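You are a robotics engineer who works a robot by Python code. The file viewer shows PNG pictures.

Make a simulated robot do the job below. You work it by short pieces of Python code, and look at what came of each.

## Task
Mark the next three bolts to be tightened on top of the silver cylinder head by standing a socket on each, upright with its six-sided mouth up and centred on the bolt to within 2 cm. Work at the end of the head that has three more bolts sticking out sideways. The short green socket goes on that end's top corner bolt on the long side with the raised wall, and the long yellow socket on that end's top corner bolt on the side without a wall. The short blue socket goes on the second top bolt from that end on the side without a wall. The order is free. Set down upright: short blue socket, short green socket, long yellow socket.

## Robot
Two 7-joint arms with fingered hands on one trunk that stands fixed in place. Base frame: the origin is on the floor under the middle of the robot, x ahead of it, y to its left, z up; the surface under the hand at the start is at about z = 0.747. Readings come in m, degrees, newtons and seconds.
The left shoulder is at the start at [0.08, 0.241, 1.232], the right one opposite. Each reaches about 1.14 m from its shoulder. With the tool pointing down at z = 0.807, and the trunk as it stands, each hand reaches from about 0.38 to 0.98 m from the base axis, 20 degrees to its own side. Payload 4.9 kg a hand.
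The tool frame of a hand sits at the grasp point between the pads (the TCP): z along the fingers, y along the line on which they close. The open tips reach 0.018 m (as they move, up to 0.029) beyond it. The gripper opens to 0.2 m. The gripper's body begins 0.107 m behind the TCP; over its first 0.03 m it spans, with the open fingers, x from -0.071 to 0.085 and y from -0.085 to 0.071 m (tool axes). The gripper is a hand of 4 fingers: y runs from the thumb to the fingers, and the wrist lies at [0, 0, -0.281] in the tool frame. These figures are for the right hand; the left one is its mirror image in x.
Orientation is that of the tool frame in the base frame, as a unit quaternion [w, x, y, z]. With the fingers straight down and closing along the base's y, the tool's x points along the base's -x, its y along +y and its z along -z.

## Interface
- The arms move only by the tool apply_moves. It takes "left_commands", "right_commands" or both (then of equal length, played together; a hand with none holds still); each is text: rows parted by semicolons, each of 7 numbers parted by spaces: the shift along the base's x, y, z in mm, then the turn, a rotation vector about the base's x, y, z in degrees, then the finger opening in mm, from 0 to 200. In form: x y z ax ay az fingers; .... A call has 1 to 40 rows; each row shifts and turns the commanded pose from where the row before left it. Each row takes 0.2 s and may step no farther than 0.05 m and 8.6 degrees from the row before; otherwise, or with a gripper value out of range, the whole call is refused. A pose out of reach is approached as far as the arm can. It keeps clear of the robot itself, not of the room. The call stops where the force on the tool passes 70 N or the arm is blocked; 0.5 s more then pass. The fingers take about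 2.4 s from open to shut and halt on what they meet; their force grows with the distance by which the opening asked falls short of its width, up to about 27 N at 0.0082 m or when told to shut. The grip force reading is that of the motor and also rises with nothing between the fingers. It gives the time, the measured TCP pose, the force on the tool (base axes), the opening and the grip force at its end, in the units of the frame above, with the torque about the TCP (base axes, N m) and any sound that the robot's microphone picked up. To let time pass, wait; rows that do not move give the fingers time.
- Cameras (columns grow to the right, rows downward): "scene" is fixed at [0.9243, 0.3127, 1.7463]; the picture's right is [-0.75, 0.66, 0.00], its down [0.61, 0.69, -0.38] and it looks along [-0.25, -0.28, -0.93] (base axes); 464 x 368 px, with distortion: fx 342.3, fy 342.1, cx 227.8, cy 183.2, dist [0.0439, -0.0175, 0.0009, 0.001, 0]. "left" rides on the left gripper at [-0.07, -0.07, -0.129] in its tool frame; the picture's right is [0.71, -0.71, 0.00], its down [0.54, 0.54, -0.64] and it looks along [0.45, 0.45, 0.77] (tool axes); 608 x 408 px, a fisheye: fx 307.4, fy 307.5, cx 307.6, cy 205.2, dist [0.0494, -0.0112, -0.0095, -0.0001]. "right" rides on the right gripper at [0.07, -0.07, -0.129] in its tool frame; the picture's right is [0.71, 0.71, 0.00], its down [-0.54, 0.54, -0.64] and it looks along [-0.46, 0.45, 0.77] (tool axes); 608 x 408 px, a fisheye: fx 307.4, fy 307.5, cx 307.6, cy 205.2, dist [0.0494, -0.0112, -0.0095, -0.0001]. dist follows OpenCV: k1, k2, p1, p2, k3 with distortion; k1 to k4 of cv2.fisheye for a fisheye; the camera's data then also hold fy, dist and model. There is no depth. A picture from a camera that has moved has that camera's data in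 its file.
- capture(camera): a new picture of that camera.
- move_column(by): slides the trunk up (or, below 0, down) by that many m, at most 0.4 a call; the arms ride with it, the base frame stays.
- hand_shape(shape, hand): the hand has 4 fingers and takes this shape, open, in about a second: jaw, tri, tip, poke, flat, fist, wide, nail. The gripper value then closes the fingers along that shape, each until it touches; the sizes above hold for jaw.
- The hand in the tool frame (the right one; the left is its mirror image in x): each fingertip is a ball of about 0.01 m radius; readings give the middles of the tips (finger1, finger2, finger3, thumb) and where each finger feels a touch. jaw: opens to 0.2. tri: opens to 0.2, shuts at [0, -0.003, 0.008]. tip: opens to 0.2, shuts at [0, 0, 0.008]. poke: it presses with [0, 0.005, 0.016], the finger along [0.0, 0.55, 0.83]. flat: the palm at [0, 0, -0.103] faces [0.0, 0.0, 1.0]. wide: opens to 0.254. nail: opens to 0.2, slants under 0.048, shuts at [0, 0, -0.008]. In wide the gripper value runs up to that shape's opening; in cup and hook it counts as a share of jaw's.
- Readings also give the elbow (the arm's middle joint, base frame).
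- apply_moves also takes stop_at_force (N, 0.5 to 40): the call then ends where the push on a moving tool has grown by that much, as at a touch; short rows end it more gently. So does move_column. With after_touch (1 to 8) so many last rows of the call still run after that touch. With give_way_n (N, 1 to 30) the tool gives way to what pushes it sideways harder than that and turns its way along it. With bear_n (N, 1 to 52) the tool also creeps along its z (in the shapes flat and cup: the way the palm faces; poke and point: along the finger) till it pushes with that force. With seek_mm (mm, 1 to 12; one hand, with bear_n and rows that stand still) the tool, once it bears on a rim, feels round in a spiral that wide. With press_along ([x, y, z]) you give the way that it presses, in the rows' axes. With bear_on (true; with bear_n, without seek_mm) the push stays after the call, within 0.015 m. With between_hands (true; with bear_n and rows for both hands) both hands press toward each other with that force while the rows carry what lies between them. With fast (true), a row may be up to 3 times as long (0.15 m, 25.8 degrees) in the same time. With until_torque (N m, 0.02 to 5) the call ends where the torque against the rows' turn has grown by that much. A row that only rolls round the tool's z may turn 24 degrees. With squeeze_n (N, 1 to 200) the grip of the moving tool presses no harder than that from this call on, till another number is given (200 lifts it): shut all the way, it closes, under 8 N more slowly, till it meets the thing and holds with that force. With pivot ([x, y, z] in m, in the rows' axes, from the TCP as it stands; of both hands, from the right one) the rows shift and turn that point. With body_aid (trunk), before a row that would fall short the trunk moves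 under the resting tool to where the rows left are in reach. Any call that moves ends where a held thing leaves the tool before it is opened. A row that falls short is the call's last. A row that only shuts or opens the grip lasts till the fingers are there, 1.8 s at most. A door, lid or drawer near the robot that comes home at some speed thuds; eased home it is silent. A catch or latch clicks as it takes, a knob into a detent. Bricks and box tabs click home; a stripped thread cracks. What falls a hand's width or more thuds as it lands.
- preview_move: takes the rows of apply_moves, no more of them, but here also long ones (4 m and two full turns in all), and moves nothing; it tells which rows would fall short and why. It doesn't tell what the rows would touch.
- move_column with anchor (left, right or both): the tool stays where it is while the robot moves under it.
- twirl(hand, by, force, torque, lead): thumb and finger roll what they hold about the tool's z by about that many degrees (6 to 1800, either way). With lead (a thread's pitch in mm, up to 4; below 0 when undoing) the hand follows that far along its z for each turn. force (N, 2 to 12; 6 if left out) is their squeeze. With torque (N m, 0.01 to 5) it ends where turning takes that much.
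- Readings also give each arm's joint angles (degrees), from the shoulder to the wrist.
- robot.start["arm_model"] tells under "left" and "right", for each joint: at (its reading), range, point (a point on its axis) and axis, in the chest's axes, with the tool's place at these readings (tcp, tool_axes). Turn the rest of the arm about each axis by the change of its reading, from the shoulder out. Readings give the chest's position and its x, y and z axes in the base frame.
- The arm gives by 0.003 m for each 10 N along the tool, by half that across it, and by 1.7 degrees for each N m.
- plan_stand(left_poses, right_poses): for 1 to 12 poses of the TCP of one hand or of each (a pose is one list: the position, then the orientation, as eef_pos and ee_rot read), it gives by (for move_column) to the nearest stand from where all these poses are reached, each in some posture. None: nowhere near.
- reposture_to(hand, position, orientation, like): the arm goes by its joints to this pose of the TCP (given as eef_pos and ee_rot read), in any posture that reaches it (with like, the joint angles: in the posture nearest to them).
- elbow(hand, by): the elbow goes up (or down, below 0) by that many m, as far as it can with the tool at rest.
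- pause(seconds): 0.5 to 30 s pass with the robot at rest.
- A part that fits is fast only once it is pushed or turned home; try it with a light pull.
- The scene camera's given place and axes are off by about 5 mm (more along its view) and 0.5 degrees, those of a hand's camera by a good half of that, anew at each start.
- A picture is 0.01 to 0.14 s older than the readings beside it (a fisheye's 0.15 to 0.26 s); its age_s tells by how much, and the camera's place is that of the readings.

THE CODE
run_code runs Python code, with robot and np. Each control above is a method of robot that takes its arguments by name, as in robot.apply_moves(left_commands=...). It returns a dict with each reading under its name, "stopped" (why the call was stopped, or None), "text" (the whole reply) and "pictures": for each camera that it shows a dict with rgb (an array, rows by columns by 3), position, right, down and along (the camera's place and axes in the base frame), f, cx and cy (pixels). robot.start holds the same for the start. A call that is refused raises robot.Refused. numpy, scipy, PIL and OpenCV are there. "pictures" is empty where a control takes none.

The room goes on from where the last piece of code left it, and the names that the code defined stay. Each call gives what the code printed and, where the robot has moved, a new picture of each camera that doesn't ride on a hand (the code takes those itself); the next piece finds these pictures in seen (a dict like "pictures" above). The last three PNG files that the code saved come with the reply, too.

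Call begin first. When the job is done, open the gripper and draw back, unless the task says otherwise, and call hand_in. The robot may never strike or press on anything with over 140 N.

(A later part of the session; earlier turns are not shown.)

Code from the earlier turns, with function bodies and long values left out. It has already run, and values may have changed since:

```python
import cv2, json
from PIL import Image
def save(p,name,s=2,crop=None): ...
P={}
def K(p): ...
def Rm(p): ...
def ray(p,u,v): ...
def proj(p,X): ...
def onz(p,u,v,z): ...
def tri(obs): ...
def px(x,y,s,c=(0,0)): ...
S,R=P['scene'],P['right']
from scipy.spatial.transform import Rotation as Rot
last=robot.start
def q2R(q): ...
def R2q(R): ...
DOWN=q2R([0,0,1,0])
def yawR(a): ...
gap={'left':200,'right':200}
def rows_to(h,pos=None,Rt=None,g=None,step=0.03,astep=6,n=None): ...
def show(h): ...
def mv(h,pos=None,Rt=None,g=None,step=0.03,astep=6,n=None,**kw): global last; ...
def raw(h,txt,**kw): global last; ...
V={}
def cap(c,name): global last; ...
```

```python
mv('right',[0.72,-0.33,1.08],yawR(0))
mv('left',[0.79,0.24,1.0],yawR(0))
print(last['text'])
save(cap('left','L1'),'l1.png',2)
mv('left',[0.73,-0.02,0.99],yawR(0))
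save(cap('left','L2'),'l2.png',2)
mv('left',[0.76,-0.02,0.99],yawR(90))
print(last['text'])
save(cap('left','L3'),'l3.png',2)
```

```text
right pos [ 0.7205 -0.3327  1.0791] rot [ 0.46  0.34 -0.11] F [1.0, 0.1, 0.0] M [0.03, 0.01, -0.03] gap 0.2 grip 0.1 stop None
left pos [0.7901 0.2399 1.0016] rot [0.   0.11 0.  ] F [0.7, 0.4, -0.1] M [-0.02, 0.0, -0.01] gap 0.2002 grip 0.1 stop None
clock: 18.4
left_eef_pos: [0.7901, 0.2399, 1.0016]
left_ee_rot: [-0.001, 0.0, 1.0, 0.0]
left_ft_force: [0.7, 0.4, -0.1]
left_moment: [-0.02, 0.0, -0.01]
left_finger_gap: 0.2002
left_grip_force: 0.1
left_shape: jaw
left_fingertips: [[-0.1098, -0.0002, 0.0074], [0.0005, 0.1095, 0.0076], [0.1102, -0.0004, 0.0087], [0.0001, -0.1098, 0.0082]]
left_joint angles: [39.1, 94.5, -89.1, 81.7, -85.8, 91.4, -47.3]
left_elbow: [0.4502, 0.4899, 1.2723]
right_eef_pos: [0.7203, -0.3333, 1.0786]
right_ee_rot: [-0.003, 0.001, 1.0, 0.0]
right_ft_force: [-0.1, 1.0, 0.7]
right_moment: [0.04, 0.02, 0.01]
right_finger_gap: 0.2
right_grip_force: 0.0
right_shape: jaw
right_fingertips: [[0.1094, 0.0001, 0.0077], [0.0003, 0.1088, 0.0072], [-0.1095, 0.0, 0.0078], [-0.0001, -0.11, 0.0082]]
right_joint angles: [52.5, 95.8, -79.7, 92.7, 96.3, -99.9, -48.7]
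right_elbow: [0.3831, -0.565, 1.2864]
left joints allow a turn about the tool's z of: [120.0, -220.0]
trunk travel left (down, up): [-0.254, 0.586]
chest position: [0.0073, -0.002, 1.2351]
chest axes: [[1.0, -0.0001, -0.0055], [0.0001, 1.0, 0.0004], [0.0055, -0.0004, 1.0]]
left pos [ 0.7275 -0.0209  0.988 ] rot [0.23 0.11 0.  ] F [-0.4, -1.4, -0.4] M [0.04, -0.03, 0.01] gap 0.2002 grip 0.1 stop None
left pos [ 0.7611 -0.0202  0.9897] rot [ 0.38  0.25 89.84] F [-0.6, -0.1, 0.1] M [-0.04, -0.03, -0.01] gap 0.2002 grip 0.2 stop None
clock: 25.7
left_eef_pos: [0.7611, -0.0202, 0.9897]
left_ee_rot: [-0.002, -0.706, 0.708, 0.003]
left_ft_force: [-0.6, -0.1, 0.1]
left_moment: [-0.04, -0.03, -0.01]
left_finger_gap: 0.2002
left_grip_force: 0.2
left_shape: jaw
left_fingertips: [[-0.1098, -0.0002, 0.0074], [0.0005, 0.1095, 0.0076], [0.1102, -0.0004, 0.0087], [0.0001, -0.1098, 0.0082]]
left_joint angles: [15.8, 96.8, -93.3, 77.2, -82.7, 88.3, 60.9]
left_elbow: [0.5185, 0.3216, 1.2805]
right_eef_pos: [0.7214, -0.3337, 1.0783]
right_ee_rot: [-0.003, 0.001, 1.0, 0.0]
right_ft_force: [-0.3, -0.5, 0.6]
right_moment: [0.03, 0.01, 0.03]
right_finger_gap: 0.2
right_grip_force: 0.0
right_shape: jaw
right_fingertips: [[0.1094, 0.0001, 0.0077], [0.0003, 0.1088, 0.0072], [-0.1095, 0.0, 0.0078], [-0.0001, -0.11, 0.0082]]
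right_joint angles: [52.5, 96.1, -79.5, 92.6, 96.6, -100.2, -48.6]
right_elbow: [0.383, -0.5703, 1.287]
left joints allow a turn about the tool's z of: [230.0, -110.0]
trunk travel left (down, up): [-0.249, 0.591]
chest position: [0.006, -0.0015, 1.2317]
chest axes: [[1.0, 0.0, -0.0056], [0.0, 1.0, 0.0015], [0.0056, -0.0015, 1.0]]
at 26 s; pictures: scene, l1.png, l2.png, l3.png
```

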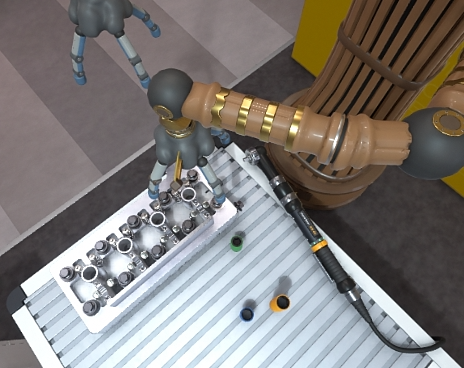

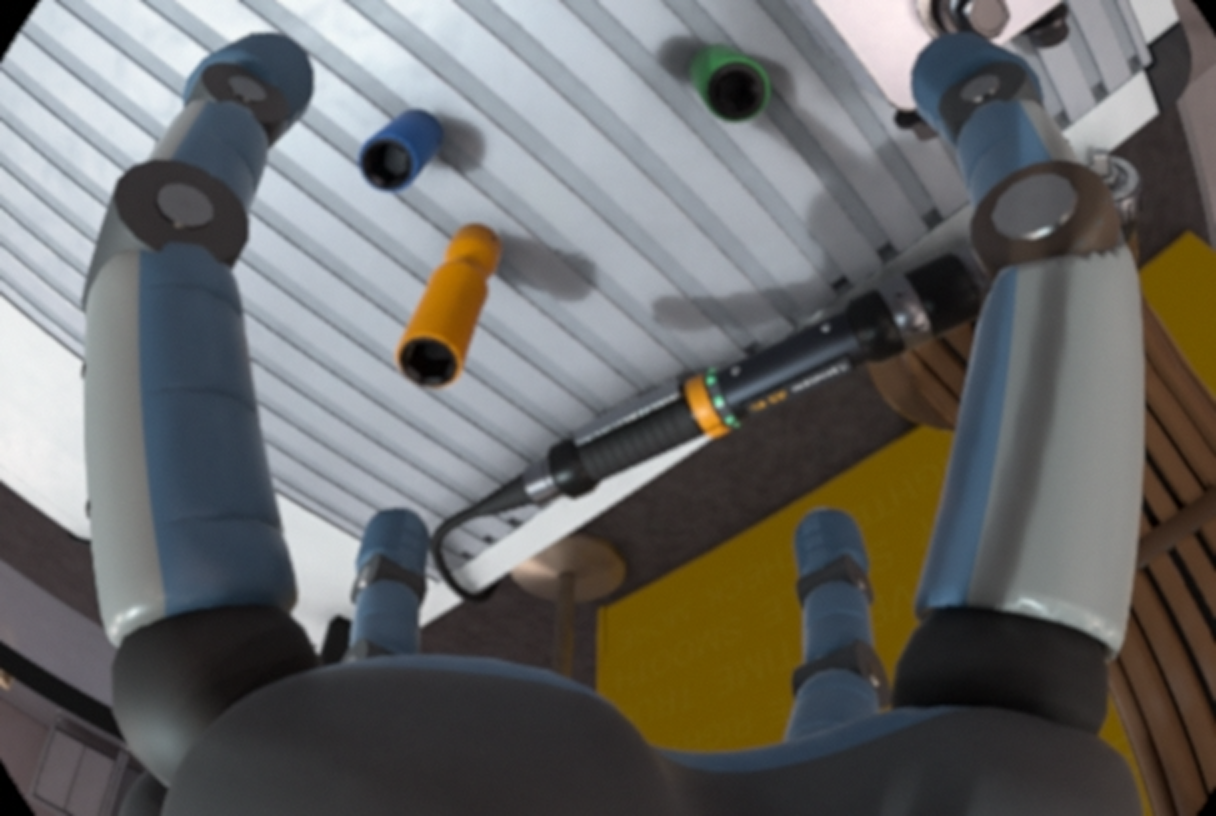

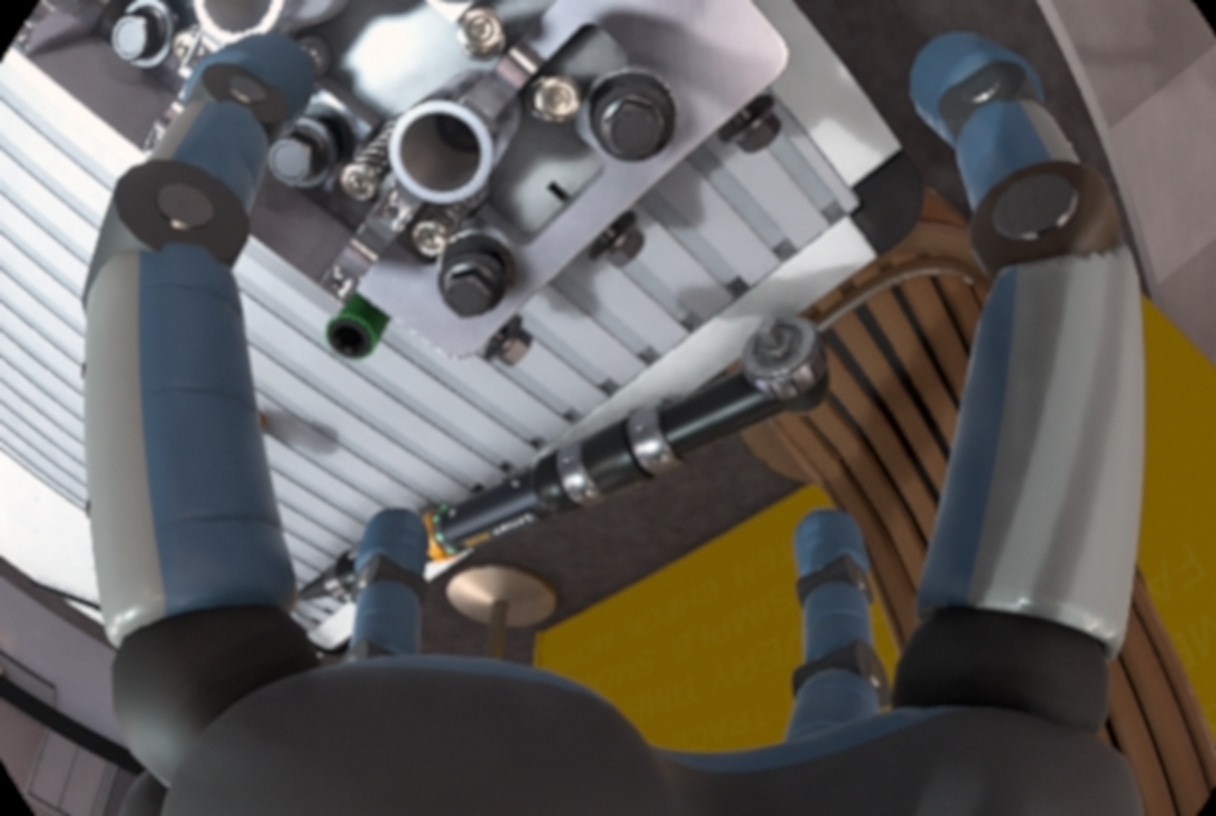

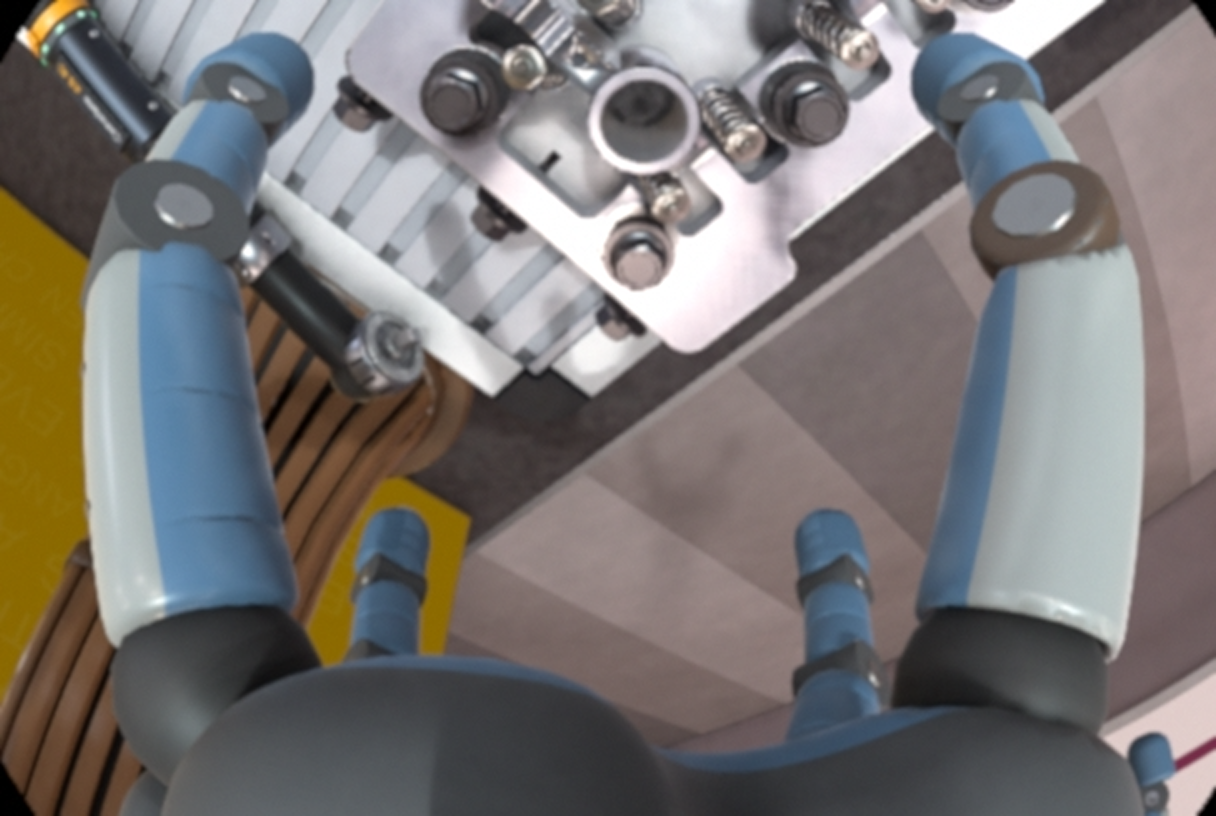

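```python
def cap(c,name,t=1.5):
    global last
    last=robot.pause(seconds=t)
    p=robot.capture(camera=c)['pictures'][c]
    if c!='scene':
        p['tcp']=np.array(last[c+'_eef_pos']);p['Rt']=q2R(last[c+'_ee_rot'])
    p['cam']=c
    V[name]=p; return p
mv('left',[0.80,0.03,0.95],yawR(90))
save(cap('left','L4'),'l1.png',2)
mv('left',[0.80,-0.03,0.95],yawR(0))
save(cap('left','L5'),'l2.png',2)
mv('left',[0.77,-0.03,0.95],yawR(-90))
save(cap('left','L6'),'l3.png',2)
for k in ['L4','L5','L6']:
    p=V[k];print(p['tcp'],p['Rt'].inv().apply(p['position']-p['tcp']),p['Rt'].inv().apply(p['along']))
```

```text
left pos [0.7991 0.0321 0.9501] rot [ 0.13 -0.13 90.16] F [0.1, 0.4, -0.4] M [0.03, 0.01, -0.02] gap 0.2002 grip 0.1 stop None
left pos [ 0.8026 -0.033   0.9486] rot [ 0.    0.23 -0.11] F [0.1, -0.5, -0.7] M [-0.01, 0.0, 0.03] gap 0.2002 grip 0.1 stop None
left pos [ 0.7689 -0.0285  0.9511] rot [  0.25   0.38 -90.16] F [-0.1, 0.4, -0.3] M [0.05, -0.01, -0.01] gap 0.2002 grip 0.1 stop None
[0.7989 0.0326 0.9496] [-0.0683 -0.0697 -0.1276] [0.4547 0.4552 0.7655]
[ 0.8022 -0.0325  0.9487] [-0.0693 -0.069  -0.1301] [0.4555 0.4541 0.7657]
[ 0.769  -0.0286  0.951 ] [-0.0698 -0.0705 -0.129 ] [0.454  0.4546 0.7663]
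at 39 s; pictures: scene, l1.png, l2.png, l3.png
```

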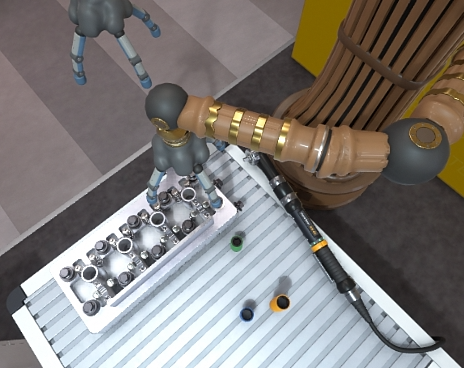

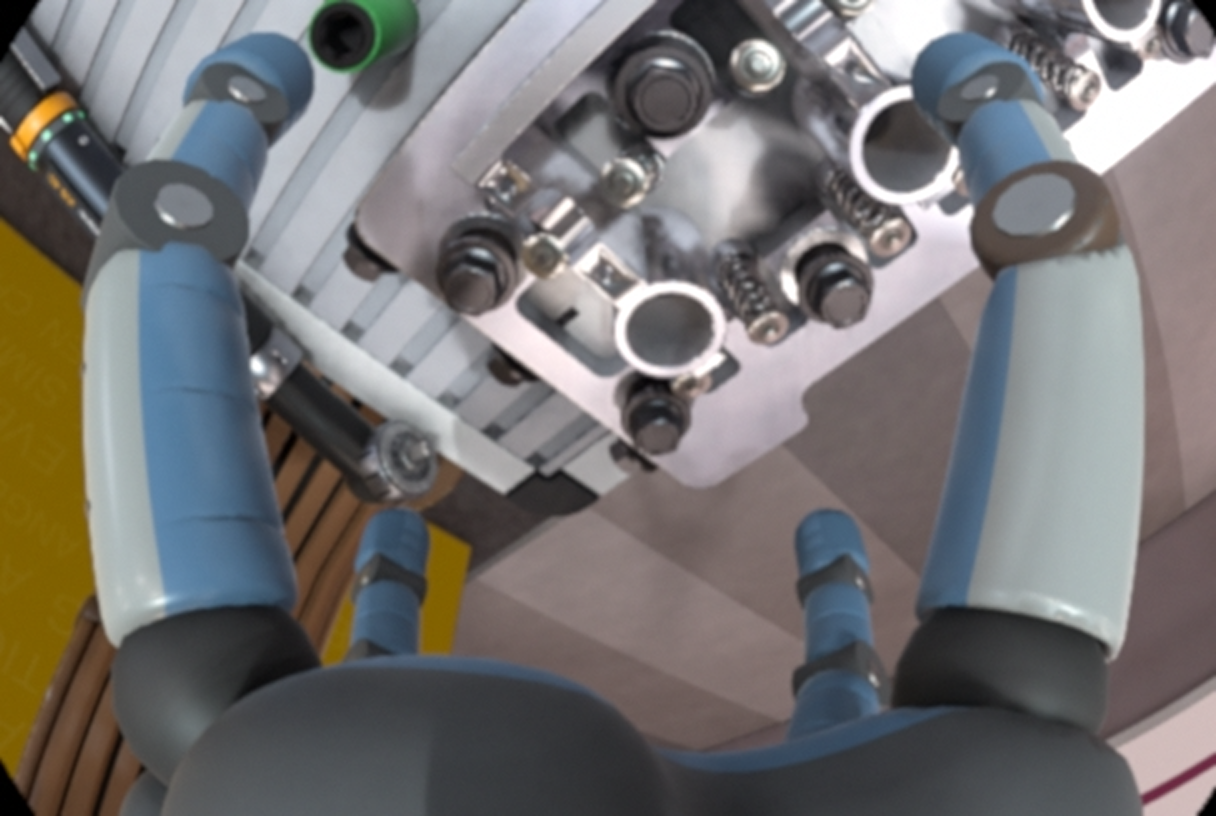

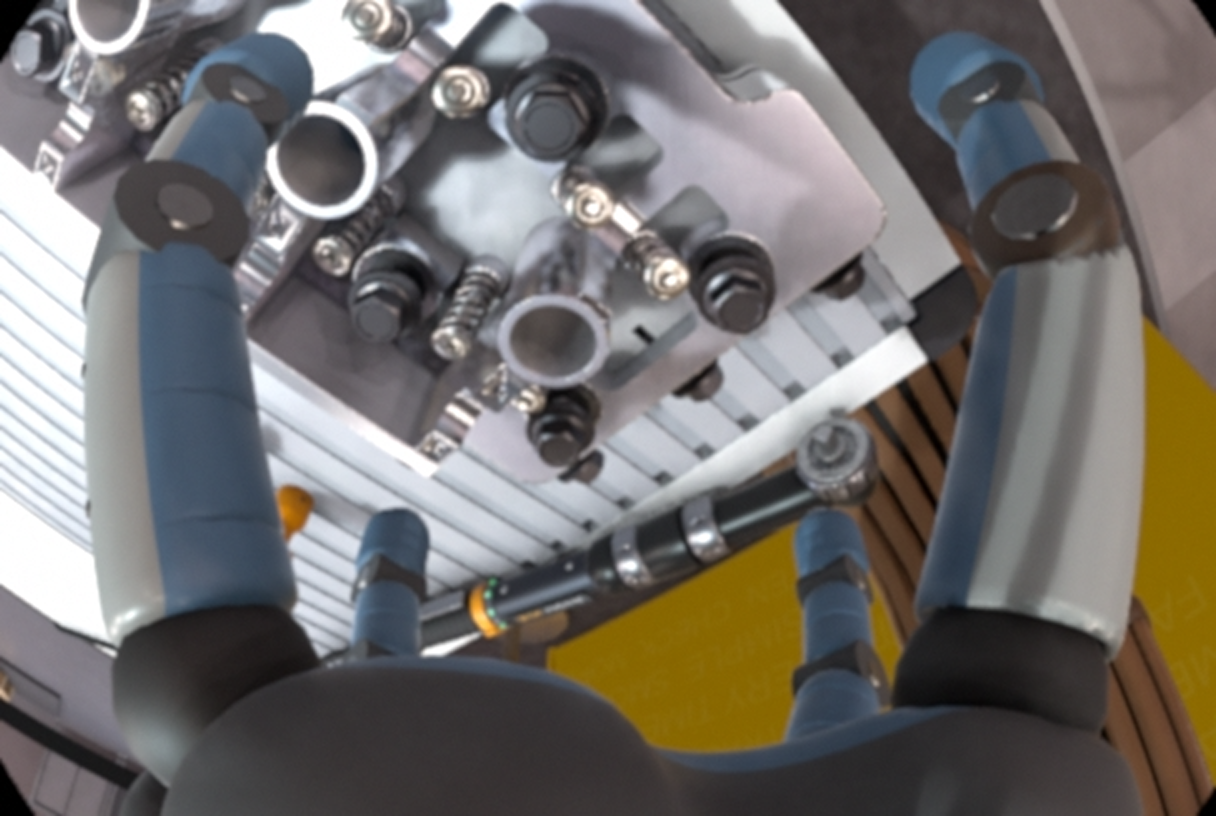

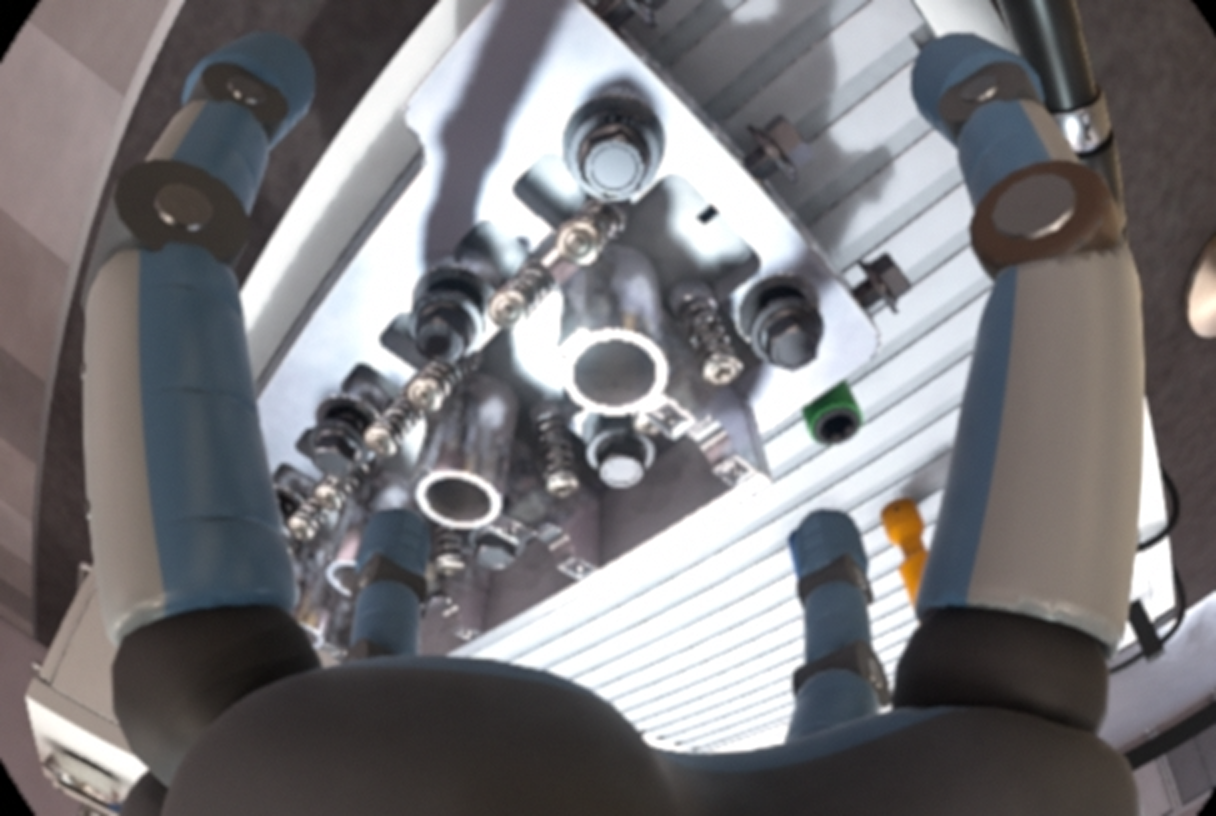

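```python
from scipy.optimize import least_squares
O={
'R0':dict(A=(752,203),B=(842,305),C=(637,298),D=(735,385),T1=(749,322),T2=(638,407),sl=(793,233),G=(864,373),Bl=(851,508),Y=(946,541)),
'R1':dict(A=(645,250),B=(780,381),C=(502,376),D=(644,478),T1=(643,404),T2=(515,500),sl=(713,276),G=(821,438),Y=(921,627)),
'R2':dict(B=(750,173),C=(411,168),D=(591,311),T1=(575,172),T2=(426,331),sl=(669,60),G=(812,298),Bl=(809,500),Y=(939,546)),
'R3':dict(B=(714,241),D=(485,186),T1=(643,95),T2=(365,40),sl=(744,108),G=(600,353),Bl=(417,490),Y=(499,617)),
'R4':dict(A=(438,237),B=(678,173),C=(516,404),D=(718,361),T1=(581,329),T2=(636,486),sl=(563,162),G=(884,141)),
'L1':dict(G=(737,91),Bl=(387,163),Y=(429,361)),
'L2':dict(A=(634,126),B=(468,293),D=(290,160),T1=(441,152),sl=(558,191),G=(351,336)),
'L3':dict(A=(638,266),B=(452,104),C=(819,116),T1=(644,120),sl=(549,160)),
'L4':dict(A=(657,433),B=(471,290),C=(841,303),D=(661,96),T1=(670,328),sl=(567,318),G=(342,36)),
'L5':dict(A=(738,307),B=(557,447),C=(549,125),D=(377,317),T1=(553,341),T2=(322,160),sl=(644,335)),
'L6':dict(A=(612,165),B=(792,349),C=(440,343),D=(622,471),T1=(615,371),T2=(459,499),sl=(707,213),G=(837,426)),
}
O={k:{n:px(*v,2) for n,v in d.items()} for k,d in O.items()}
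O['S0']={n:px(*v,8,(140,140)) for n,v in dict(A=(418,268),B=(617,486),C=(187,450),D=(384,679),T1=(387,435),T2=(140,633),sl=(538,412),G=(772,812),Bl=(856,1396),Y=(1145,1297)).items()}
CAL={c:np.zeros(6) for c in ['left','right','scene']}
def corr(p,x=None,e=None):
    x=CAL[p['cam']] if x is None else x
    q=dict(p);R=Rm(p)
    q['position']=p['position']+R@x[:3]
    R2=R@Rot.from_rotvec(x[3:]).as_matrix()
    if e is not None: q['position']=q['position']+e[:3]; R2=Rot.from_rotvec(e[3:]).as_matrix()@R2
    q['right'],q['down'],q['along']=R2.T
    return q
def BA():
    global PT,CAL,EV
    names=sorted({n for d in O.values() for n in d}); views=list(O)
    X0=np.array([tri([(corr(V[k]),*O[k][n]) for k in O if n in O[k]])[0] for n in names])
    cams=['left','right','scene']
    def f(x,rep=False):
        cal={c:x[6*i:6*i+6] for i,c in enumerate(cams)}
        e=x[18:18+6*len(views)].reshape(-1,6); X=dict(zip(names,x[18+6*len(views):].reshape(-1,3)))
        r=[]
        for i,k in enumerate(views):
            q=corr(V[k],cal[V[k]['cam']],e[i]); ns=list(O[k])
            d=proj(q,[X[n] for n in ns])-np.array([O[k][n] for n in ns])
            if rep: print(k,'rms %.2f'%np.sqrt((d**2).mean()),'e',(e[i,:3]*1000).round(1),np.degrees(e[i,3:]).round(2))
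            r+=list(d.ravel()/0.5)
        for c in cams:
            s=1 if c!='scene' else 2
            r+=list(cal[c][:3]/(0.003*s))+list(cal[c][3:]/np.radians(0.3*s))
        r+=list((e[:,:3]/0.0004).ravel())+list((e[:,3:]/np.radians(0.08)).ravel())
        return np.array(r)
    x0=np.r_[np.zeros(18+6*len(views)),X0.ravel()]
    s=least_squares(f,x0,x_scale=0.001,loss='soft_l1');x=s.x;f(x,True)
    CAL={c:x[6*i:6*i+6] for i,c in enumerate(cams)}
    EV=dict(zip(views,x[18:18+6*len(views)].reshape(-1,6)))
    PT=dict(zip(names,x[18+6*len(views):].reshape(-1,3)))
    for c in cams: print(c,(CAL[c][:3]*1000).round(1),np.degrees(CAL[c][3:]).round(2))
    for n in names: print(n,PT[n])
BA()
def circ(c,r,n=48):
    a=np.linspace(0,2*np.pi,n);return np.array(c)+r*np.stack([np.cos(a),np.sin(a),0*a],1)
def tile(p,center,curves,half=25,s=8,e=None,gain=1.0):
    q=corr(p,None,e);u,v=proj(q,center)[0];x0,y0=int(round(u))-half,int(round(v))-half
    im=cv2.copyMakeBorder(p['rgb'],300,300,300,300,cv2.BORDER_CONSTANT)[y0+300:y0+300+2*half,x0+300:x0+300+2*half]
    if gain!=1: im=(255*(im/255.)**(1/gain)).astype(np.uint8)
    im=np.ascontiguousarray(cv2.resize(im,None,fx=s,fy=s,interpolation=cv2.INTER_CUBIC))
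    for cv in curves:
        for uv in (proj(q,cv)-[x0,y0]+.5)*s-.5: cv2.circle(im,(int(round(uv[0])),int(round(uv[1]))),1,(255,0,0),-1)
    return im
def grid(ims,w,name):
    while len(ims)%w: ims.append(np.zeros_like(ims[0]))
    Image.fromarray(np.vstack([np.hstack(ims[i:i+w]) for i in range(0,len(ims),w)])).save(name)
grid([tile(V[k],PT[n],[circ(PT[n],0.009,24),PT[n]],22,7,EV[k],1.4) for n,ks in [('A',['L2','L3','L5','L6','R4']),('B',['L3','L4','R2','R3','R4']),('C',['L3','L4','L5','R2','R4'])] for k in ks],5,'g.png')
```

```text
R0 rms 1.16 e [-0.1  0.3  0. ] [0.01 0.04 0.04]
R1 rms 0.56 e [0.  0.2 0. ] [ 0.05 -0.01  0.01]
R2 rms 0.67 e [-0.  -1.9 -0.2] [-0.06  0.01 -0.01]
R3 rms 0.42 e [0.  0.1 0.4] [ 0.06 -0.   -0.02]
R4 rms 0.71 e [-0.1 -0.  -0.2] [ 0.    0.02 -0.02]
L1 rms 0.28 e [-0.1  0.2 -0.1] [ 0.03  0.02 -0.  ]
L2 rms 0.48 e [-0.   0.2  0.2] [ 0.1   0.02 -0.02]
L3 rms 0.48 e [-0.   0.1 -0. ] [-0. -0. -0.]
L4 rms 0.47 e [ 0.1 -0.2  0.3] [-0.05 -0.02  0.01]
L5 rms 0.43 e [ 0.1 -0.8 -0.1] [-0.05 -0.06  0.08]
L6 rms 0.58 e [ 0.1 -0.  -0.3] [-0.04  0.03 -0.03]
S0 rms 0.26 e [ 0. -0.  0.] [-0. -0.  0.]
left [0.7 1.2 1.3] [-0.16  0.09 -0.15]
right [-2.5 -1.4 -1.3] [-0.    0.16  0.07]
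scene [-1.5 -0.1 -0.8] [ 0.05 -0.27 -0.05]
A [ 0.7471 -0.05    0.867 ]
B [0.7474 0.0579 0.8687]
Bl [0.8776 0.3248 0.8092]
C [ 0.8493 -0.0499  0.8683]
D [0.8494 0.0592 0.8671]
G [0.7724 0.1686 0.8102]
T1 [0.7977 0.0019 0.8913]
T2 [0.9    0.0017 0.892 ]
Y [0.8001 0.3586 0.8858]
sl [0.7425 0.0055 0.8237]
at 39 s; pictures: g.png
```

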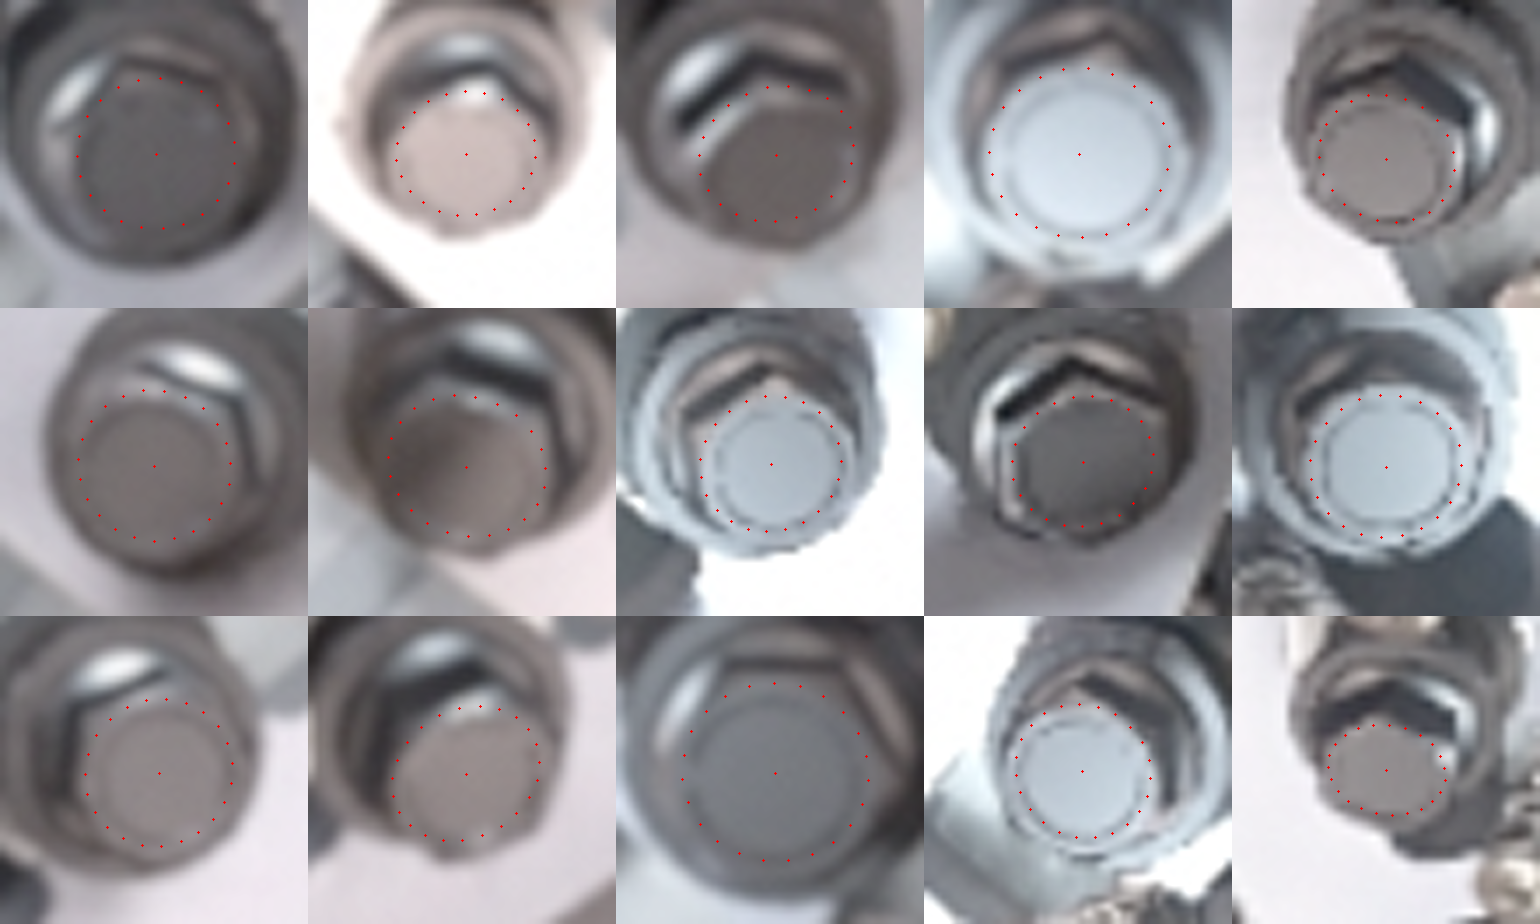

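```python
def T(d,s=2): return tri([(corr(V[k],None,EV.get(k)),*px(*v,s)) for k,v in d.items()])
print('vC1',T(dict(L5=(591,204),L4=(767,327),L3=(745,143),R2=(477,133),L6=(506,305))))
print('vC2',T(dict(L5=(461,91),L4=(889,238),L3=(859,48),R2=(398,228),L6=(425,391))))
print('vA',T(dict(L5=(666,277),L2=(555,98),L3=(670,203),L6=(580,240),R4=(489,285),R2=(540,63))))
print('vB',T(dict(L2=(430,237),L3=(524,67),L4=(543,255),L6=(722,369),R2=(682,196),R3=(657,199),R4=(668,239))))
print('wall',T(dict(L4=(455,165),L5=(430,476),R3=(603,316),L6=(772,482),R2=(737,303),R4=(791,268))))
print('cap',T(dict(L4=(505,183),L5=(436,446),R3=(591,275),L6=(735,469),R2=(698,295),R4=(754,293))))
mv('left',[0.78,0.0,1.0],yawR(-90))
mv('left',[0.83,0.30,0.96],yawR(-90))
save(cap('left','L7'),'l1.png',2)
mv('left',[0.83,0.27,0.96],yawR(0))
save(cap('left','L8'),'l2.png',2)
mv('left',[0.82,0.30,0.96],yawR(90))
save(cap('left','L9'),'l3.png',2)
```

```text
vC1 (array([ 0.8185, -0.0386,  0.8663]), [0.4, 0.2, 0.5, 1.3, 1.2])
vC2 (array([ 0.8796, -0.0382,  0.8665]), [0.3, 0.8, 0.7, 0.7, 1.0])
vA (array([ 0.7775, -0.0374,  0.8669]), [0.3, 0.9, 0.2, 1.4, 0.4, 0.7])
vB (array([0.7773, 0.0468, 0.8667]), [0.3, 1.2, 0.1, 0.7, 0.5, 0.6, 0.5])
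wall (array([0.7899, 0.0948, 0.8918]), [2.3, 0.5, 1.6, 0.9, 1.4, 0.6])
cap (array([0.7983, 0.0781, 0.8912]), [0.3, 0.2, 0.5, 0.7, 0.9, 0.5])
left pos [0.7793 0.0004 1.0002] rot [ -0.38  -0.25 -90.  ] F [-0.2, 0.2, 0.1] M [-0.04, 0.0, 0.03] gap 0.2002 grip 0.1 stop None
left pos [0.8314 0.2966 0.9594] rot [  0.     0.   -90.08] F [-0.4, -0.1, -0.3] M [0.0, 0.0, -0.02] gap 0.2002 grip 0.1 stop None
left pos [0.8303 0.2709 0.9595] rot [ 0.34  0.46 -0.11] F [-0.2, -0.5, 0.5] M [0.04, 0.01, -0.01] gap 0.2002 grip 0.0 stop None
left pos [0.8195 0.2984 0.9589] rot [ 0.13 -0.51 90.  ] F [-0.2, 0.6, 0.3] M [0.03, 0.0, -0.04] gap 0.2002 grip 0.1 stop None
at 55 s; pictures: scene, l1.png, l2.png, l3.png
```

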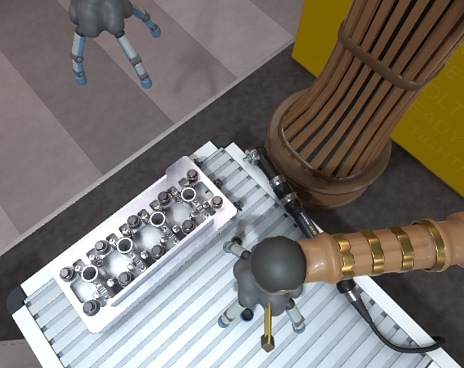

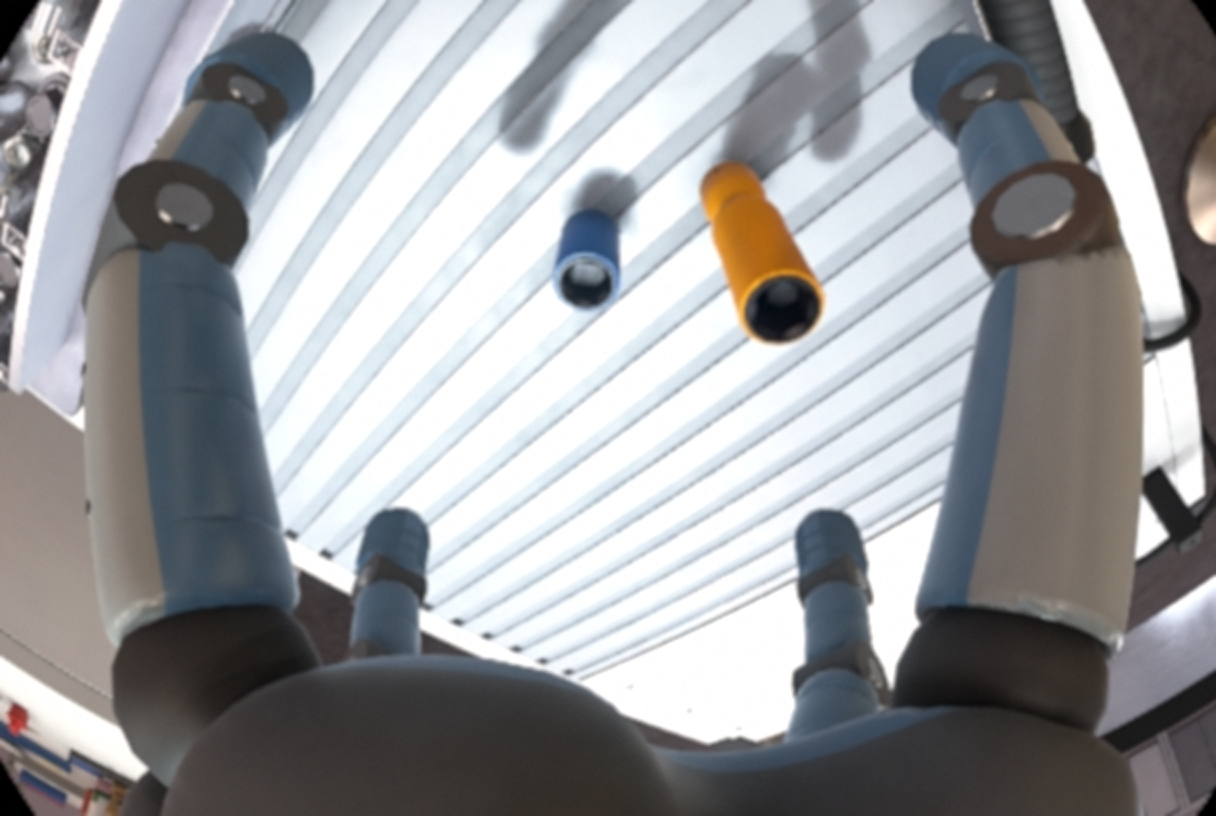

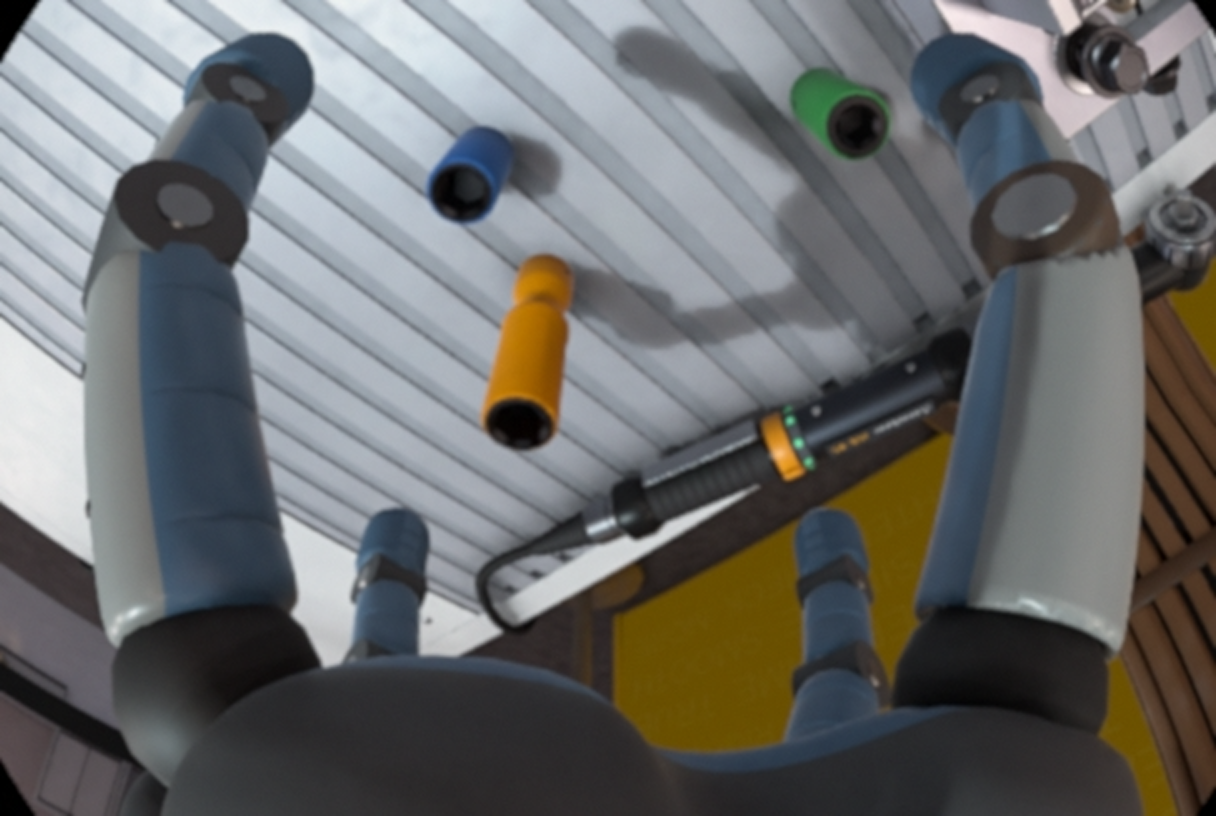

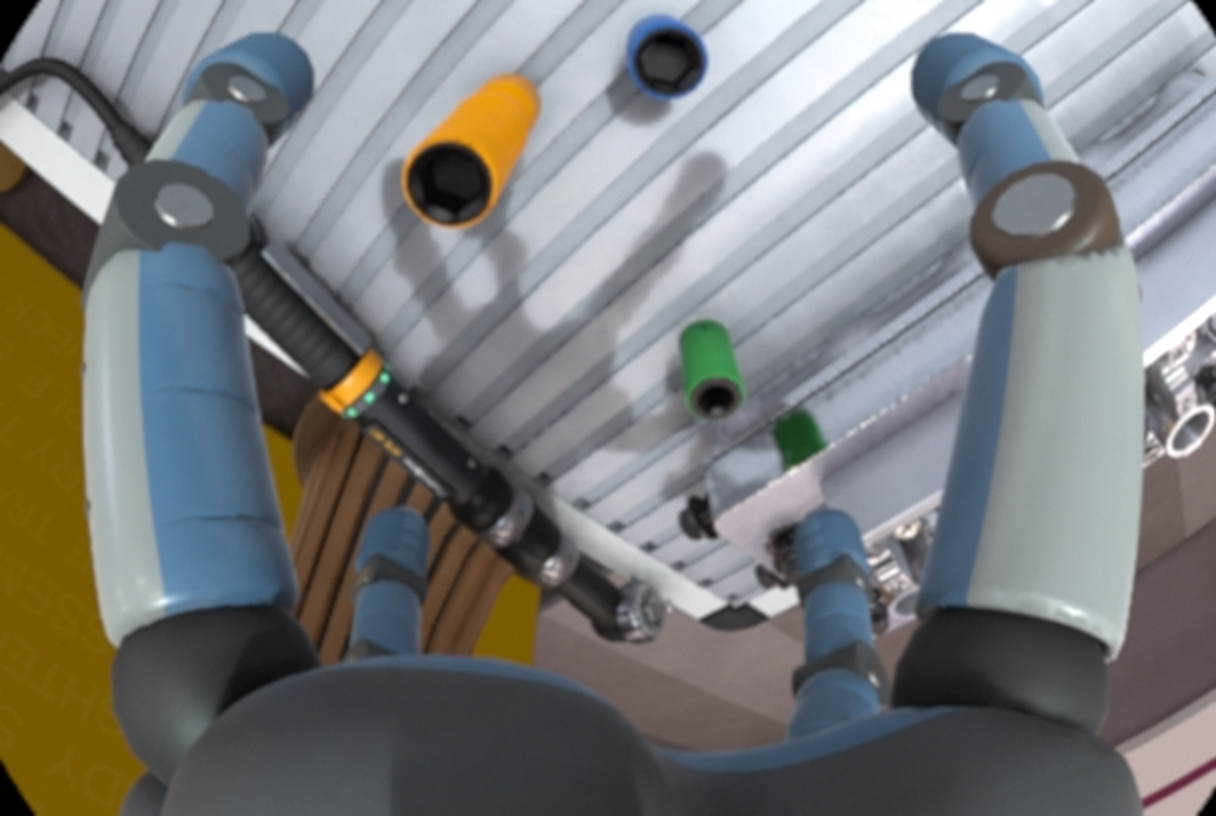

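```python
for k,d in {'L7':dict(Bl=(586,282),Y=(781,309)),'L8':dict(Bl=(461,193),Y=(520,423),G=(858,127)),'L9':dict(Bl=(667,63),Y=(450,184),G=(717,398))}.items():
    O[k]={n:px(*v,2) for n,v in d.items()}
BA()
ims=[]
for n,ks in [('G',['L1','L4','L9','R3','R4']),('Bl',['L7','L8','L9','R2','R3']),('Y',['L7','L8','L9','R2','R3'])]:
    for k in ks:
        b=np.r_[PT[n][:2],0.747]
        ims.append(tile(V[k],(PT[n]+b)/2+[0,0,0.01],[circ(PT[n],0.015,24),circ(b,0.015,24),PT[n]],50,3,EV[k],1.3))
grid(ims,5,'g.png')
grid([tile(V[k],PT['G'],[],22,9,EV[k],2.2) for k in ['L1','L4','L8','R2','R3','R4']],3,'g2.png')
```

```text
R0 rms 1.17 e [-0.1  0.3  0. ] [0.02 0.05 0.05]
R1 rms 0.56 e [0.  0.2 0. ] [ 0.04 -0.01  0.02]
R2 rms 0.68 e [-0.  -1.9 -0.2] [-0.06  0.01 -0.01]
R3 rms 0.43 e [0.  0.1 0.3] [ 0.05 -0.01 -0.03]
R4 rms 0.71 e [-0.1 -0.  -0.2] [ 0.    0.02 -0.02]
L1 rms 0.34 e [ 0.   0.2 -0.1] [ 0.04 -0.   -0.01]
L2 rms 0.47 e [0.  0.3 0.1] [ 0.11  0.01 -0.02]
L3 rms 0.49 e [-0.1  0.1 -0. ] [ 0.    0.   -0.01]
L4 rms 0.47 e [ 0.1 -0.2  0.3] [-0.05 -0.02  0.01]
L5 rms 0.43 e [ 0.2 -0.8 -0.1] [-0.05 -0.07  0.08]
L6 rms 0.56 e [ 0.1 -0.1 -0.3] [-0.05  0.03 -0.02]
S0 rms 0.24 e [ 0. -0.  0.] [-0. -0.  0.]
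L7 rms 0.12 e [0.2 0.1 0.1] [ 0.02 -0.03 -0.  ]
L8 rms 0.38 e [-0.5 -0.3 -0. ] [-0.05  0.08  0.04]
L9 rms 0.35 e [-0.   0.1 -0. ] [ 0.03  0.01 -0.03]
left [0.9 1.2 1.5] [-0.15  0.05 -0.08]
right [-2.3 -1.5 -1.1] [0.02 0.11 0.08]
scene [-1.3  0.4 -1.8] [ 0.07 -0.27  0.01]
A [ 0.747  -0.05    0.8668]
B [0.7475 0.0579 0.8684]
Bl [0.8779 0.3248 0.8089]
C [ 0.8493 -0.05    0.8681]
D [0.8495 0.0591 0.8668]
G [0.7726 0.1685 0.8098]
T1 [0.7977 0.0018 0.8911]
T2 [0.9001 0.0016 0.8917]
Y [0.8003 0.3597 0.8845]
sl [0.7425 0.0054 0.8234]
at 55 s; pictures: g.png, g2.png
```

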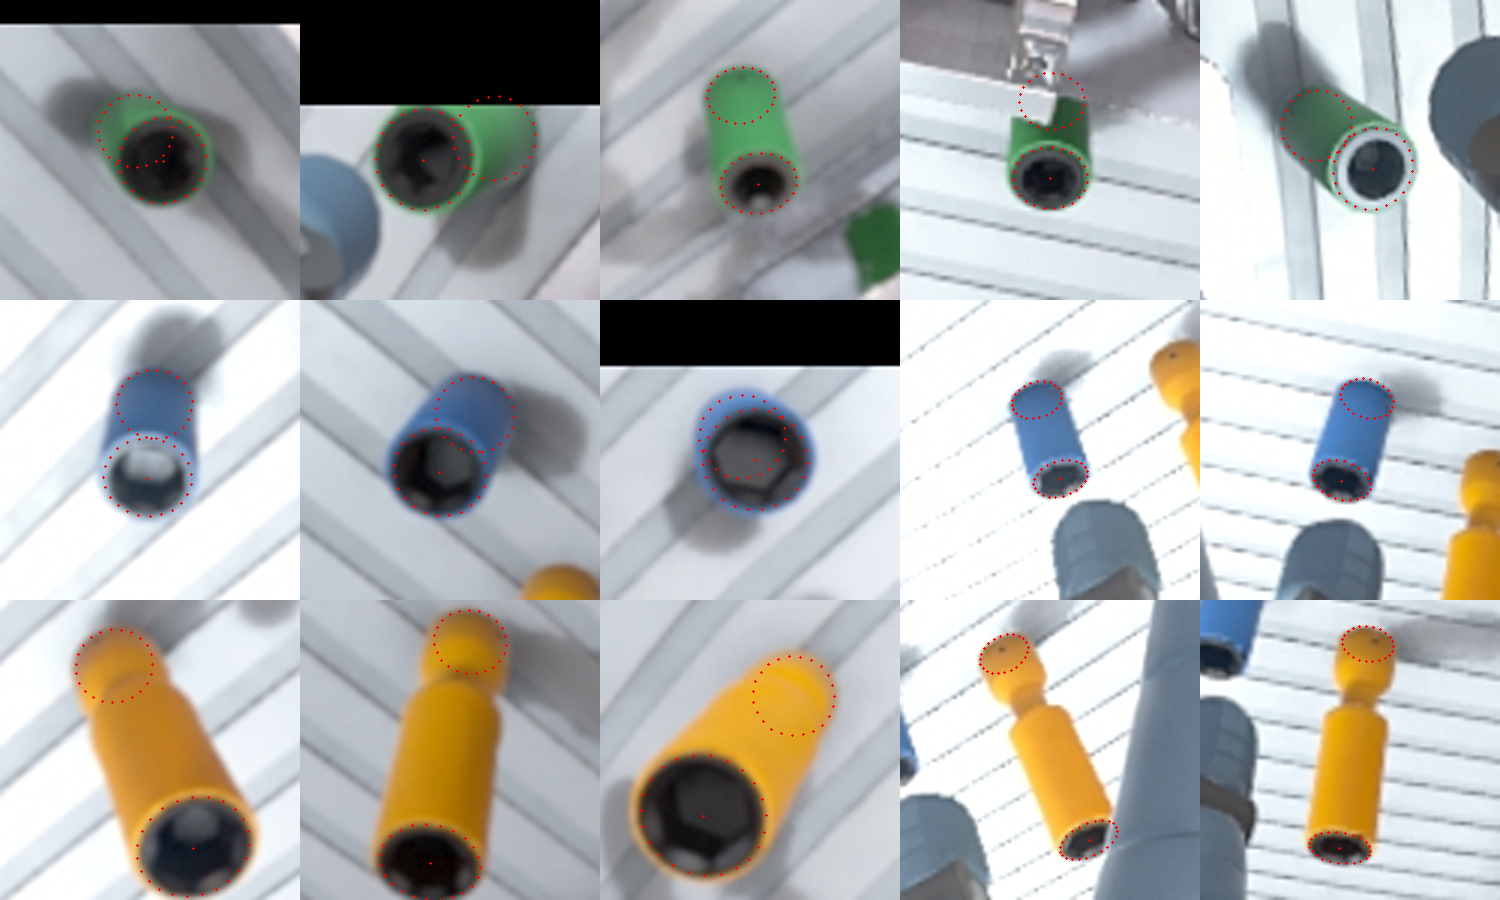

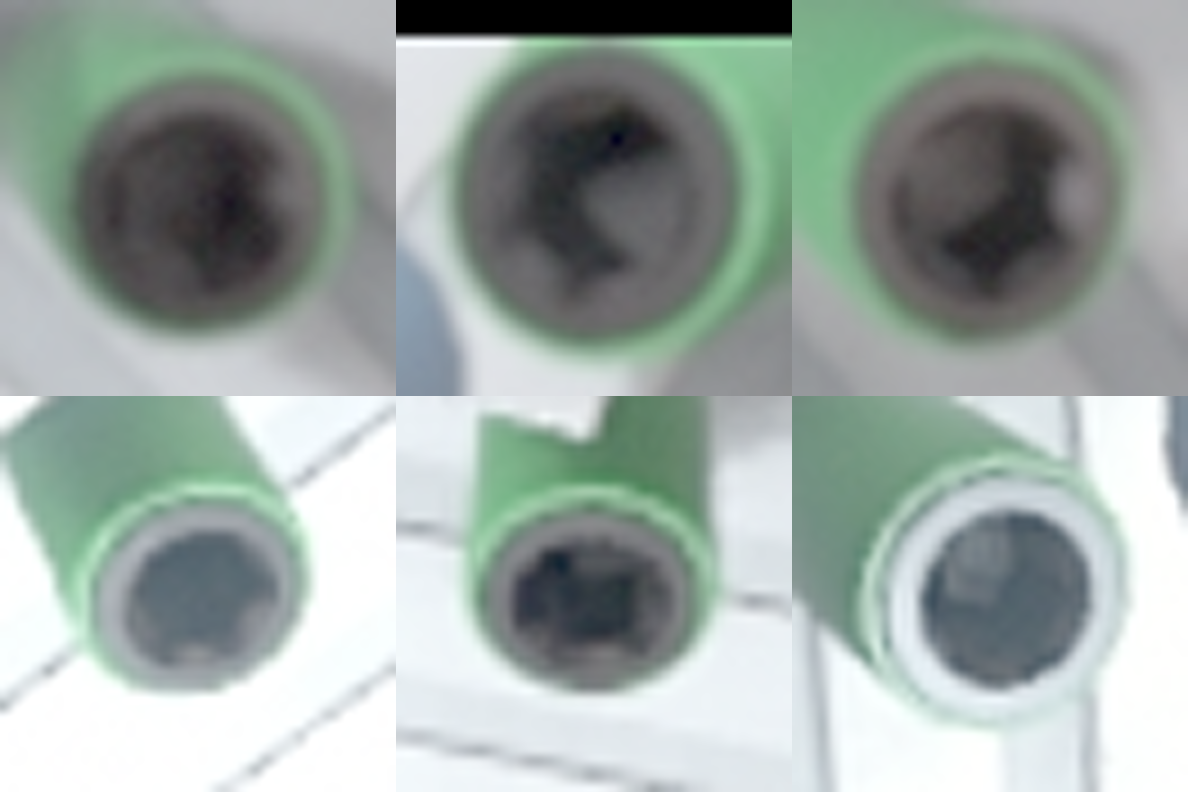

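```python
def settle(h,pos,Rt,tol=0.0007,it=3):
    # small corrections on the mean of several readings
    global last
    for i in range(it+1):
        ps=[];qs=[]
        robot.pause(seconds=1.0)
        for j in range(3):
            last=robot.pause(seconds=0.5);ps.append(last[h+'_eef_pos']);qs.append(q2R(last[h+'_ee_rot']).as_quat())
        p=np.mean(ps,0);Rn=Rot.from_quat(qs).mean()
        d=np.array(pos)-p;rv=np.degrees((Rt*Rn.inv()).as_rotvec())
        print('err mm',(d*1000).round(1),'deg',rv.round(2),'spread',(np.ptp(ps,axis=0)*1000).round(1))
        if (np.linalg.norm(d)<tol and np.linalg.norm(rv)<0.25) or i==it: break
        last=robot.apply_moves(**{h+'_commands':' '.join('%.3f'%v for v in [*(d*1000),*rv,gap[h]])})
RB=yawR(20.8)
b=PT['Bl']
mv('left',[b[0],b[1],0.94],RB,g=75)
settle('left',[b[0],b[1],0.94],RB)
print(last['left_fingertips'])
save(cap('left','L10'),'l1.png',2)
```

```text
left pos [0.881  0.3258 0.9398] rot [-0.23  0.23 20.98] F [-0.1, 0.1, 0.4] M [0.0, -0.01, 0.0] gap 0.0737 grip 0.1 stop None
err mm [-3.1 -0.9  0.2] deg [ 0.13 -0.09 -0.18] spread [0. 0. 0.]
err mm [ 1.5 -1.3  0.2] deg [ 0.25 -0.07 -0.18] spread [0.1 0.  0. ]
err mm [-0.4  1.  -1.7] deg [-0.15  0.2   0.18] spread [0.1 0.  0. ]
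err mm [ 0.9 -1.7  1.4] deg [-0.15  0.2  -0.29] spread [0. 0. 0.]
[[-0.0473, 0.0003, 0.0084], [0.0005, 0.0473, 0.0084], [0.0465, -0.0001, 0.008], [0.0001, -0.0468, 0.0084]]
at 71 s; pictures: scene, l1.png
```

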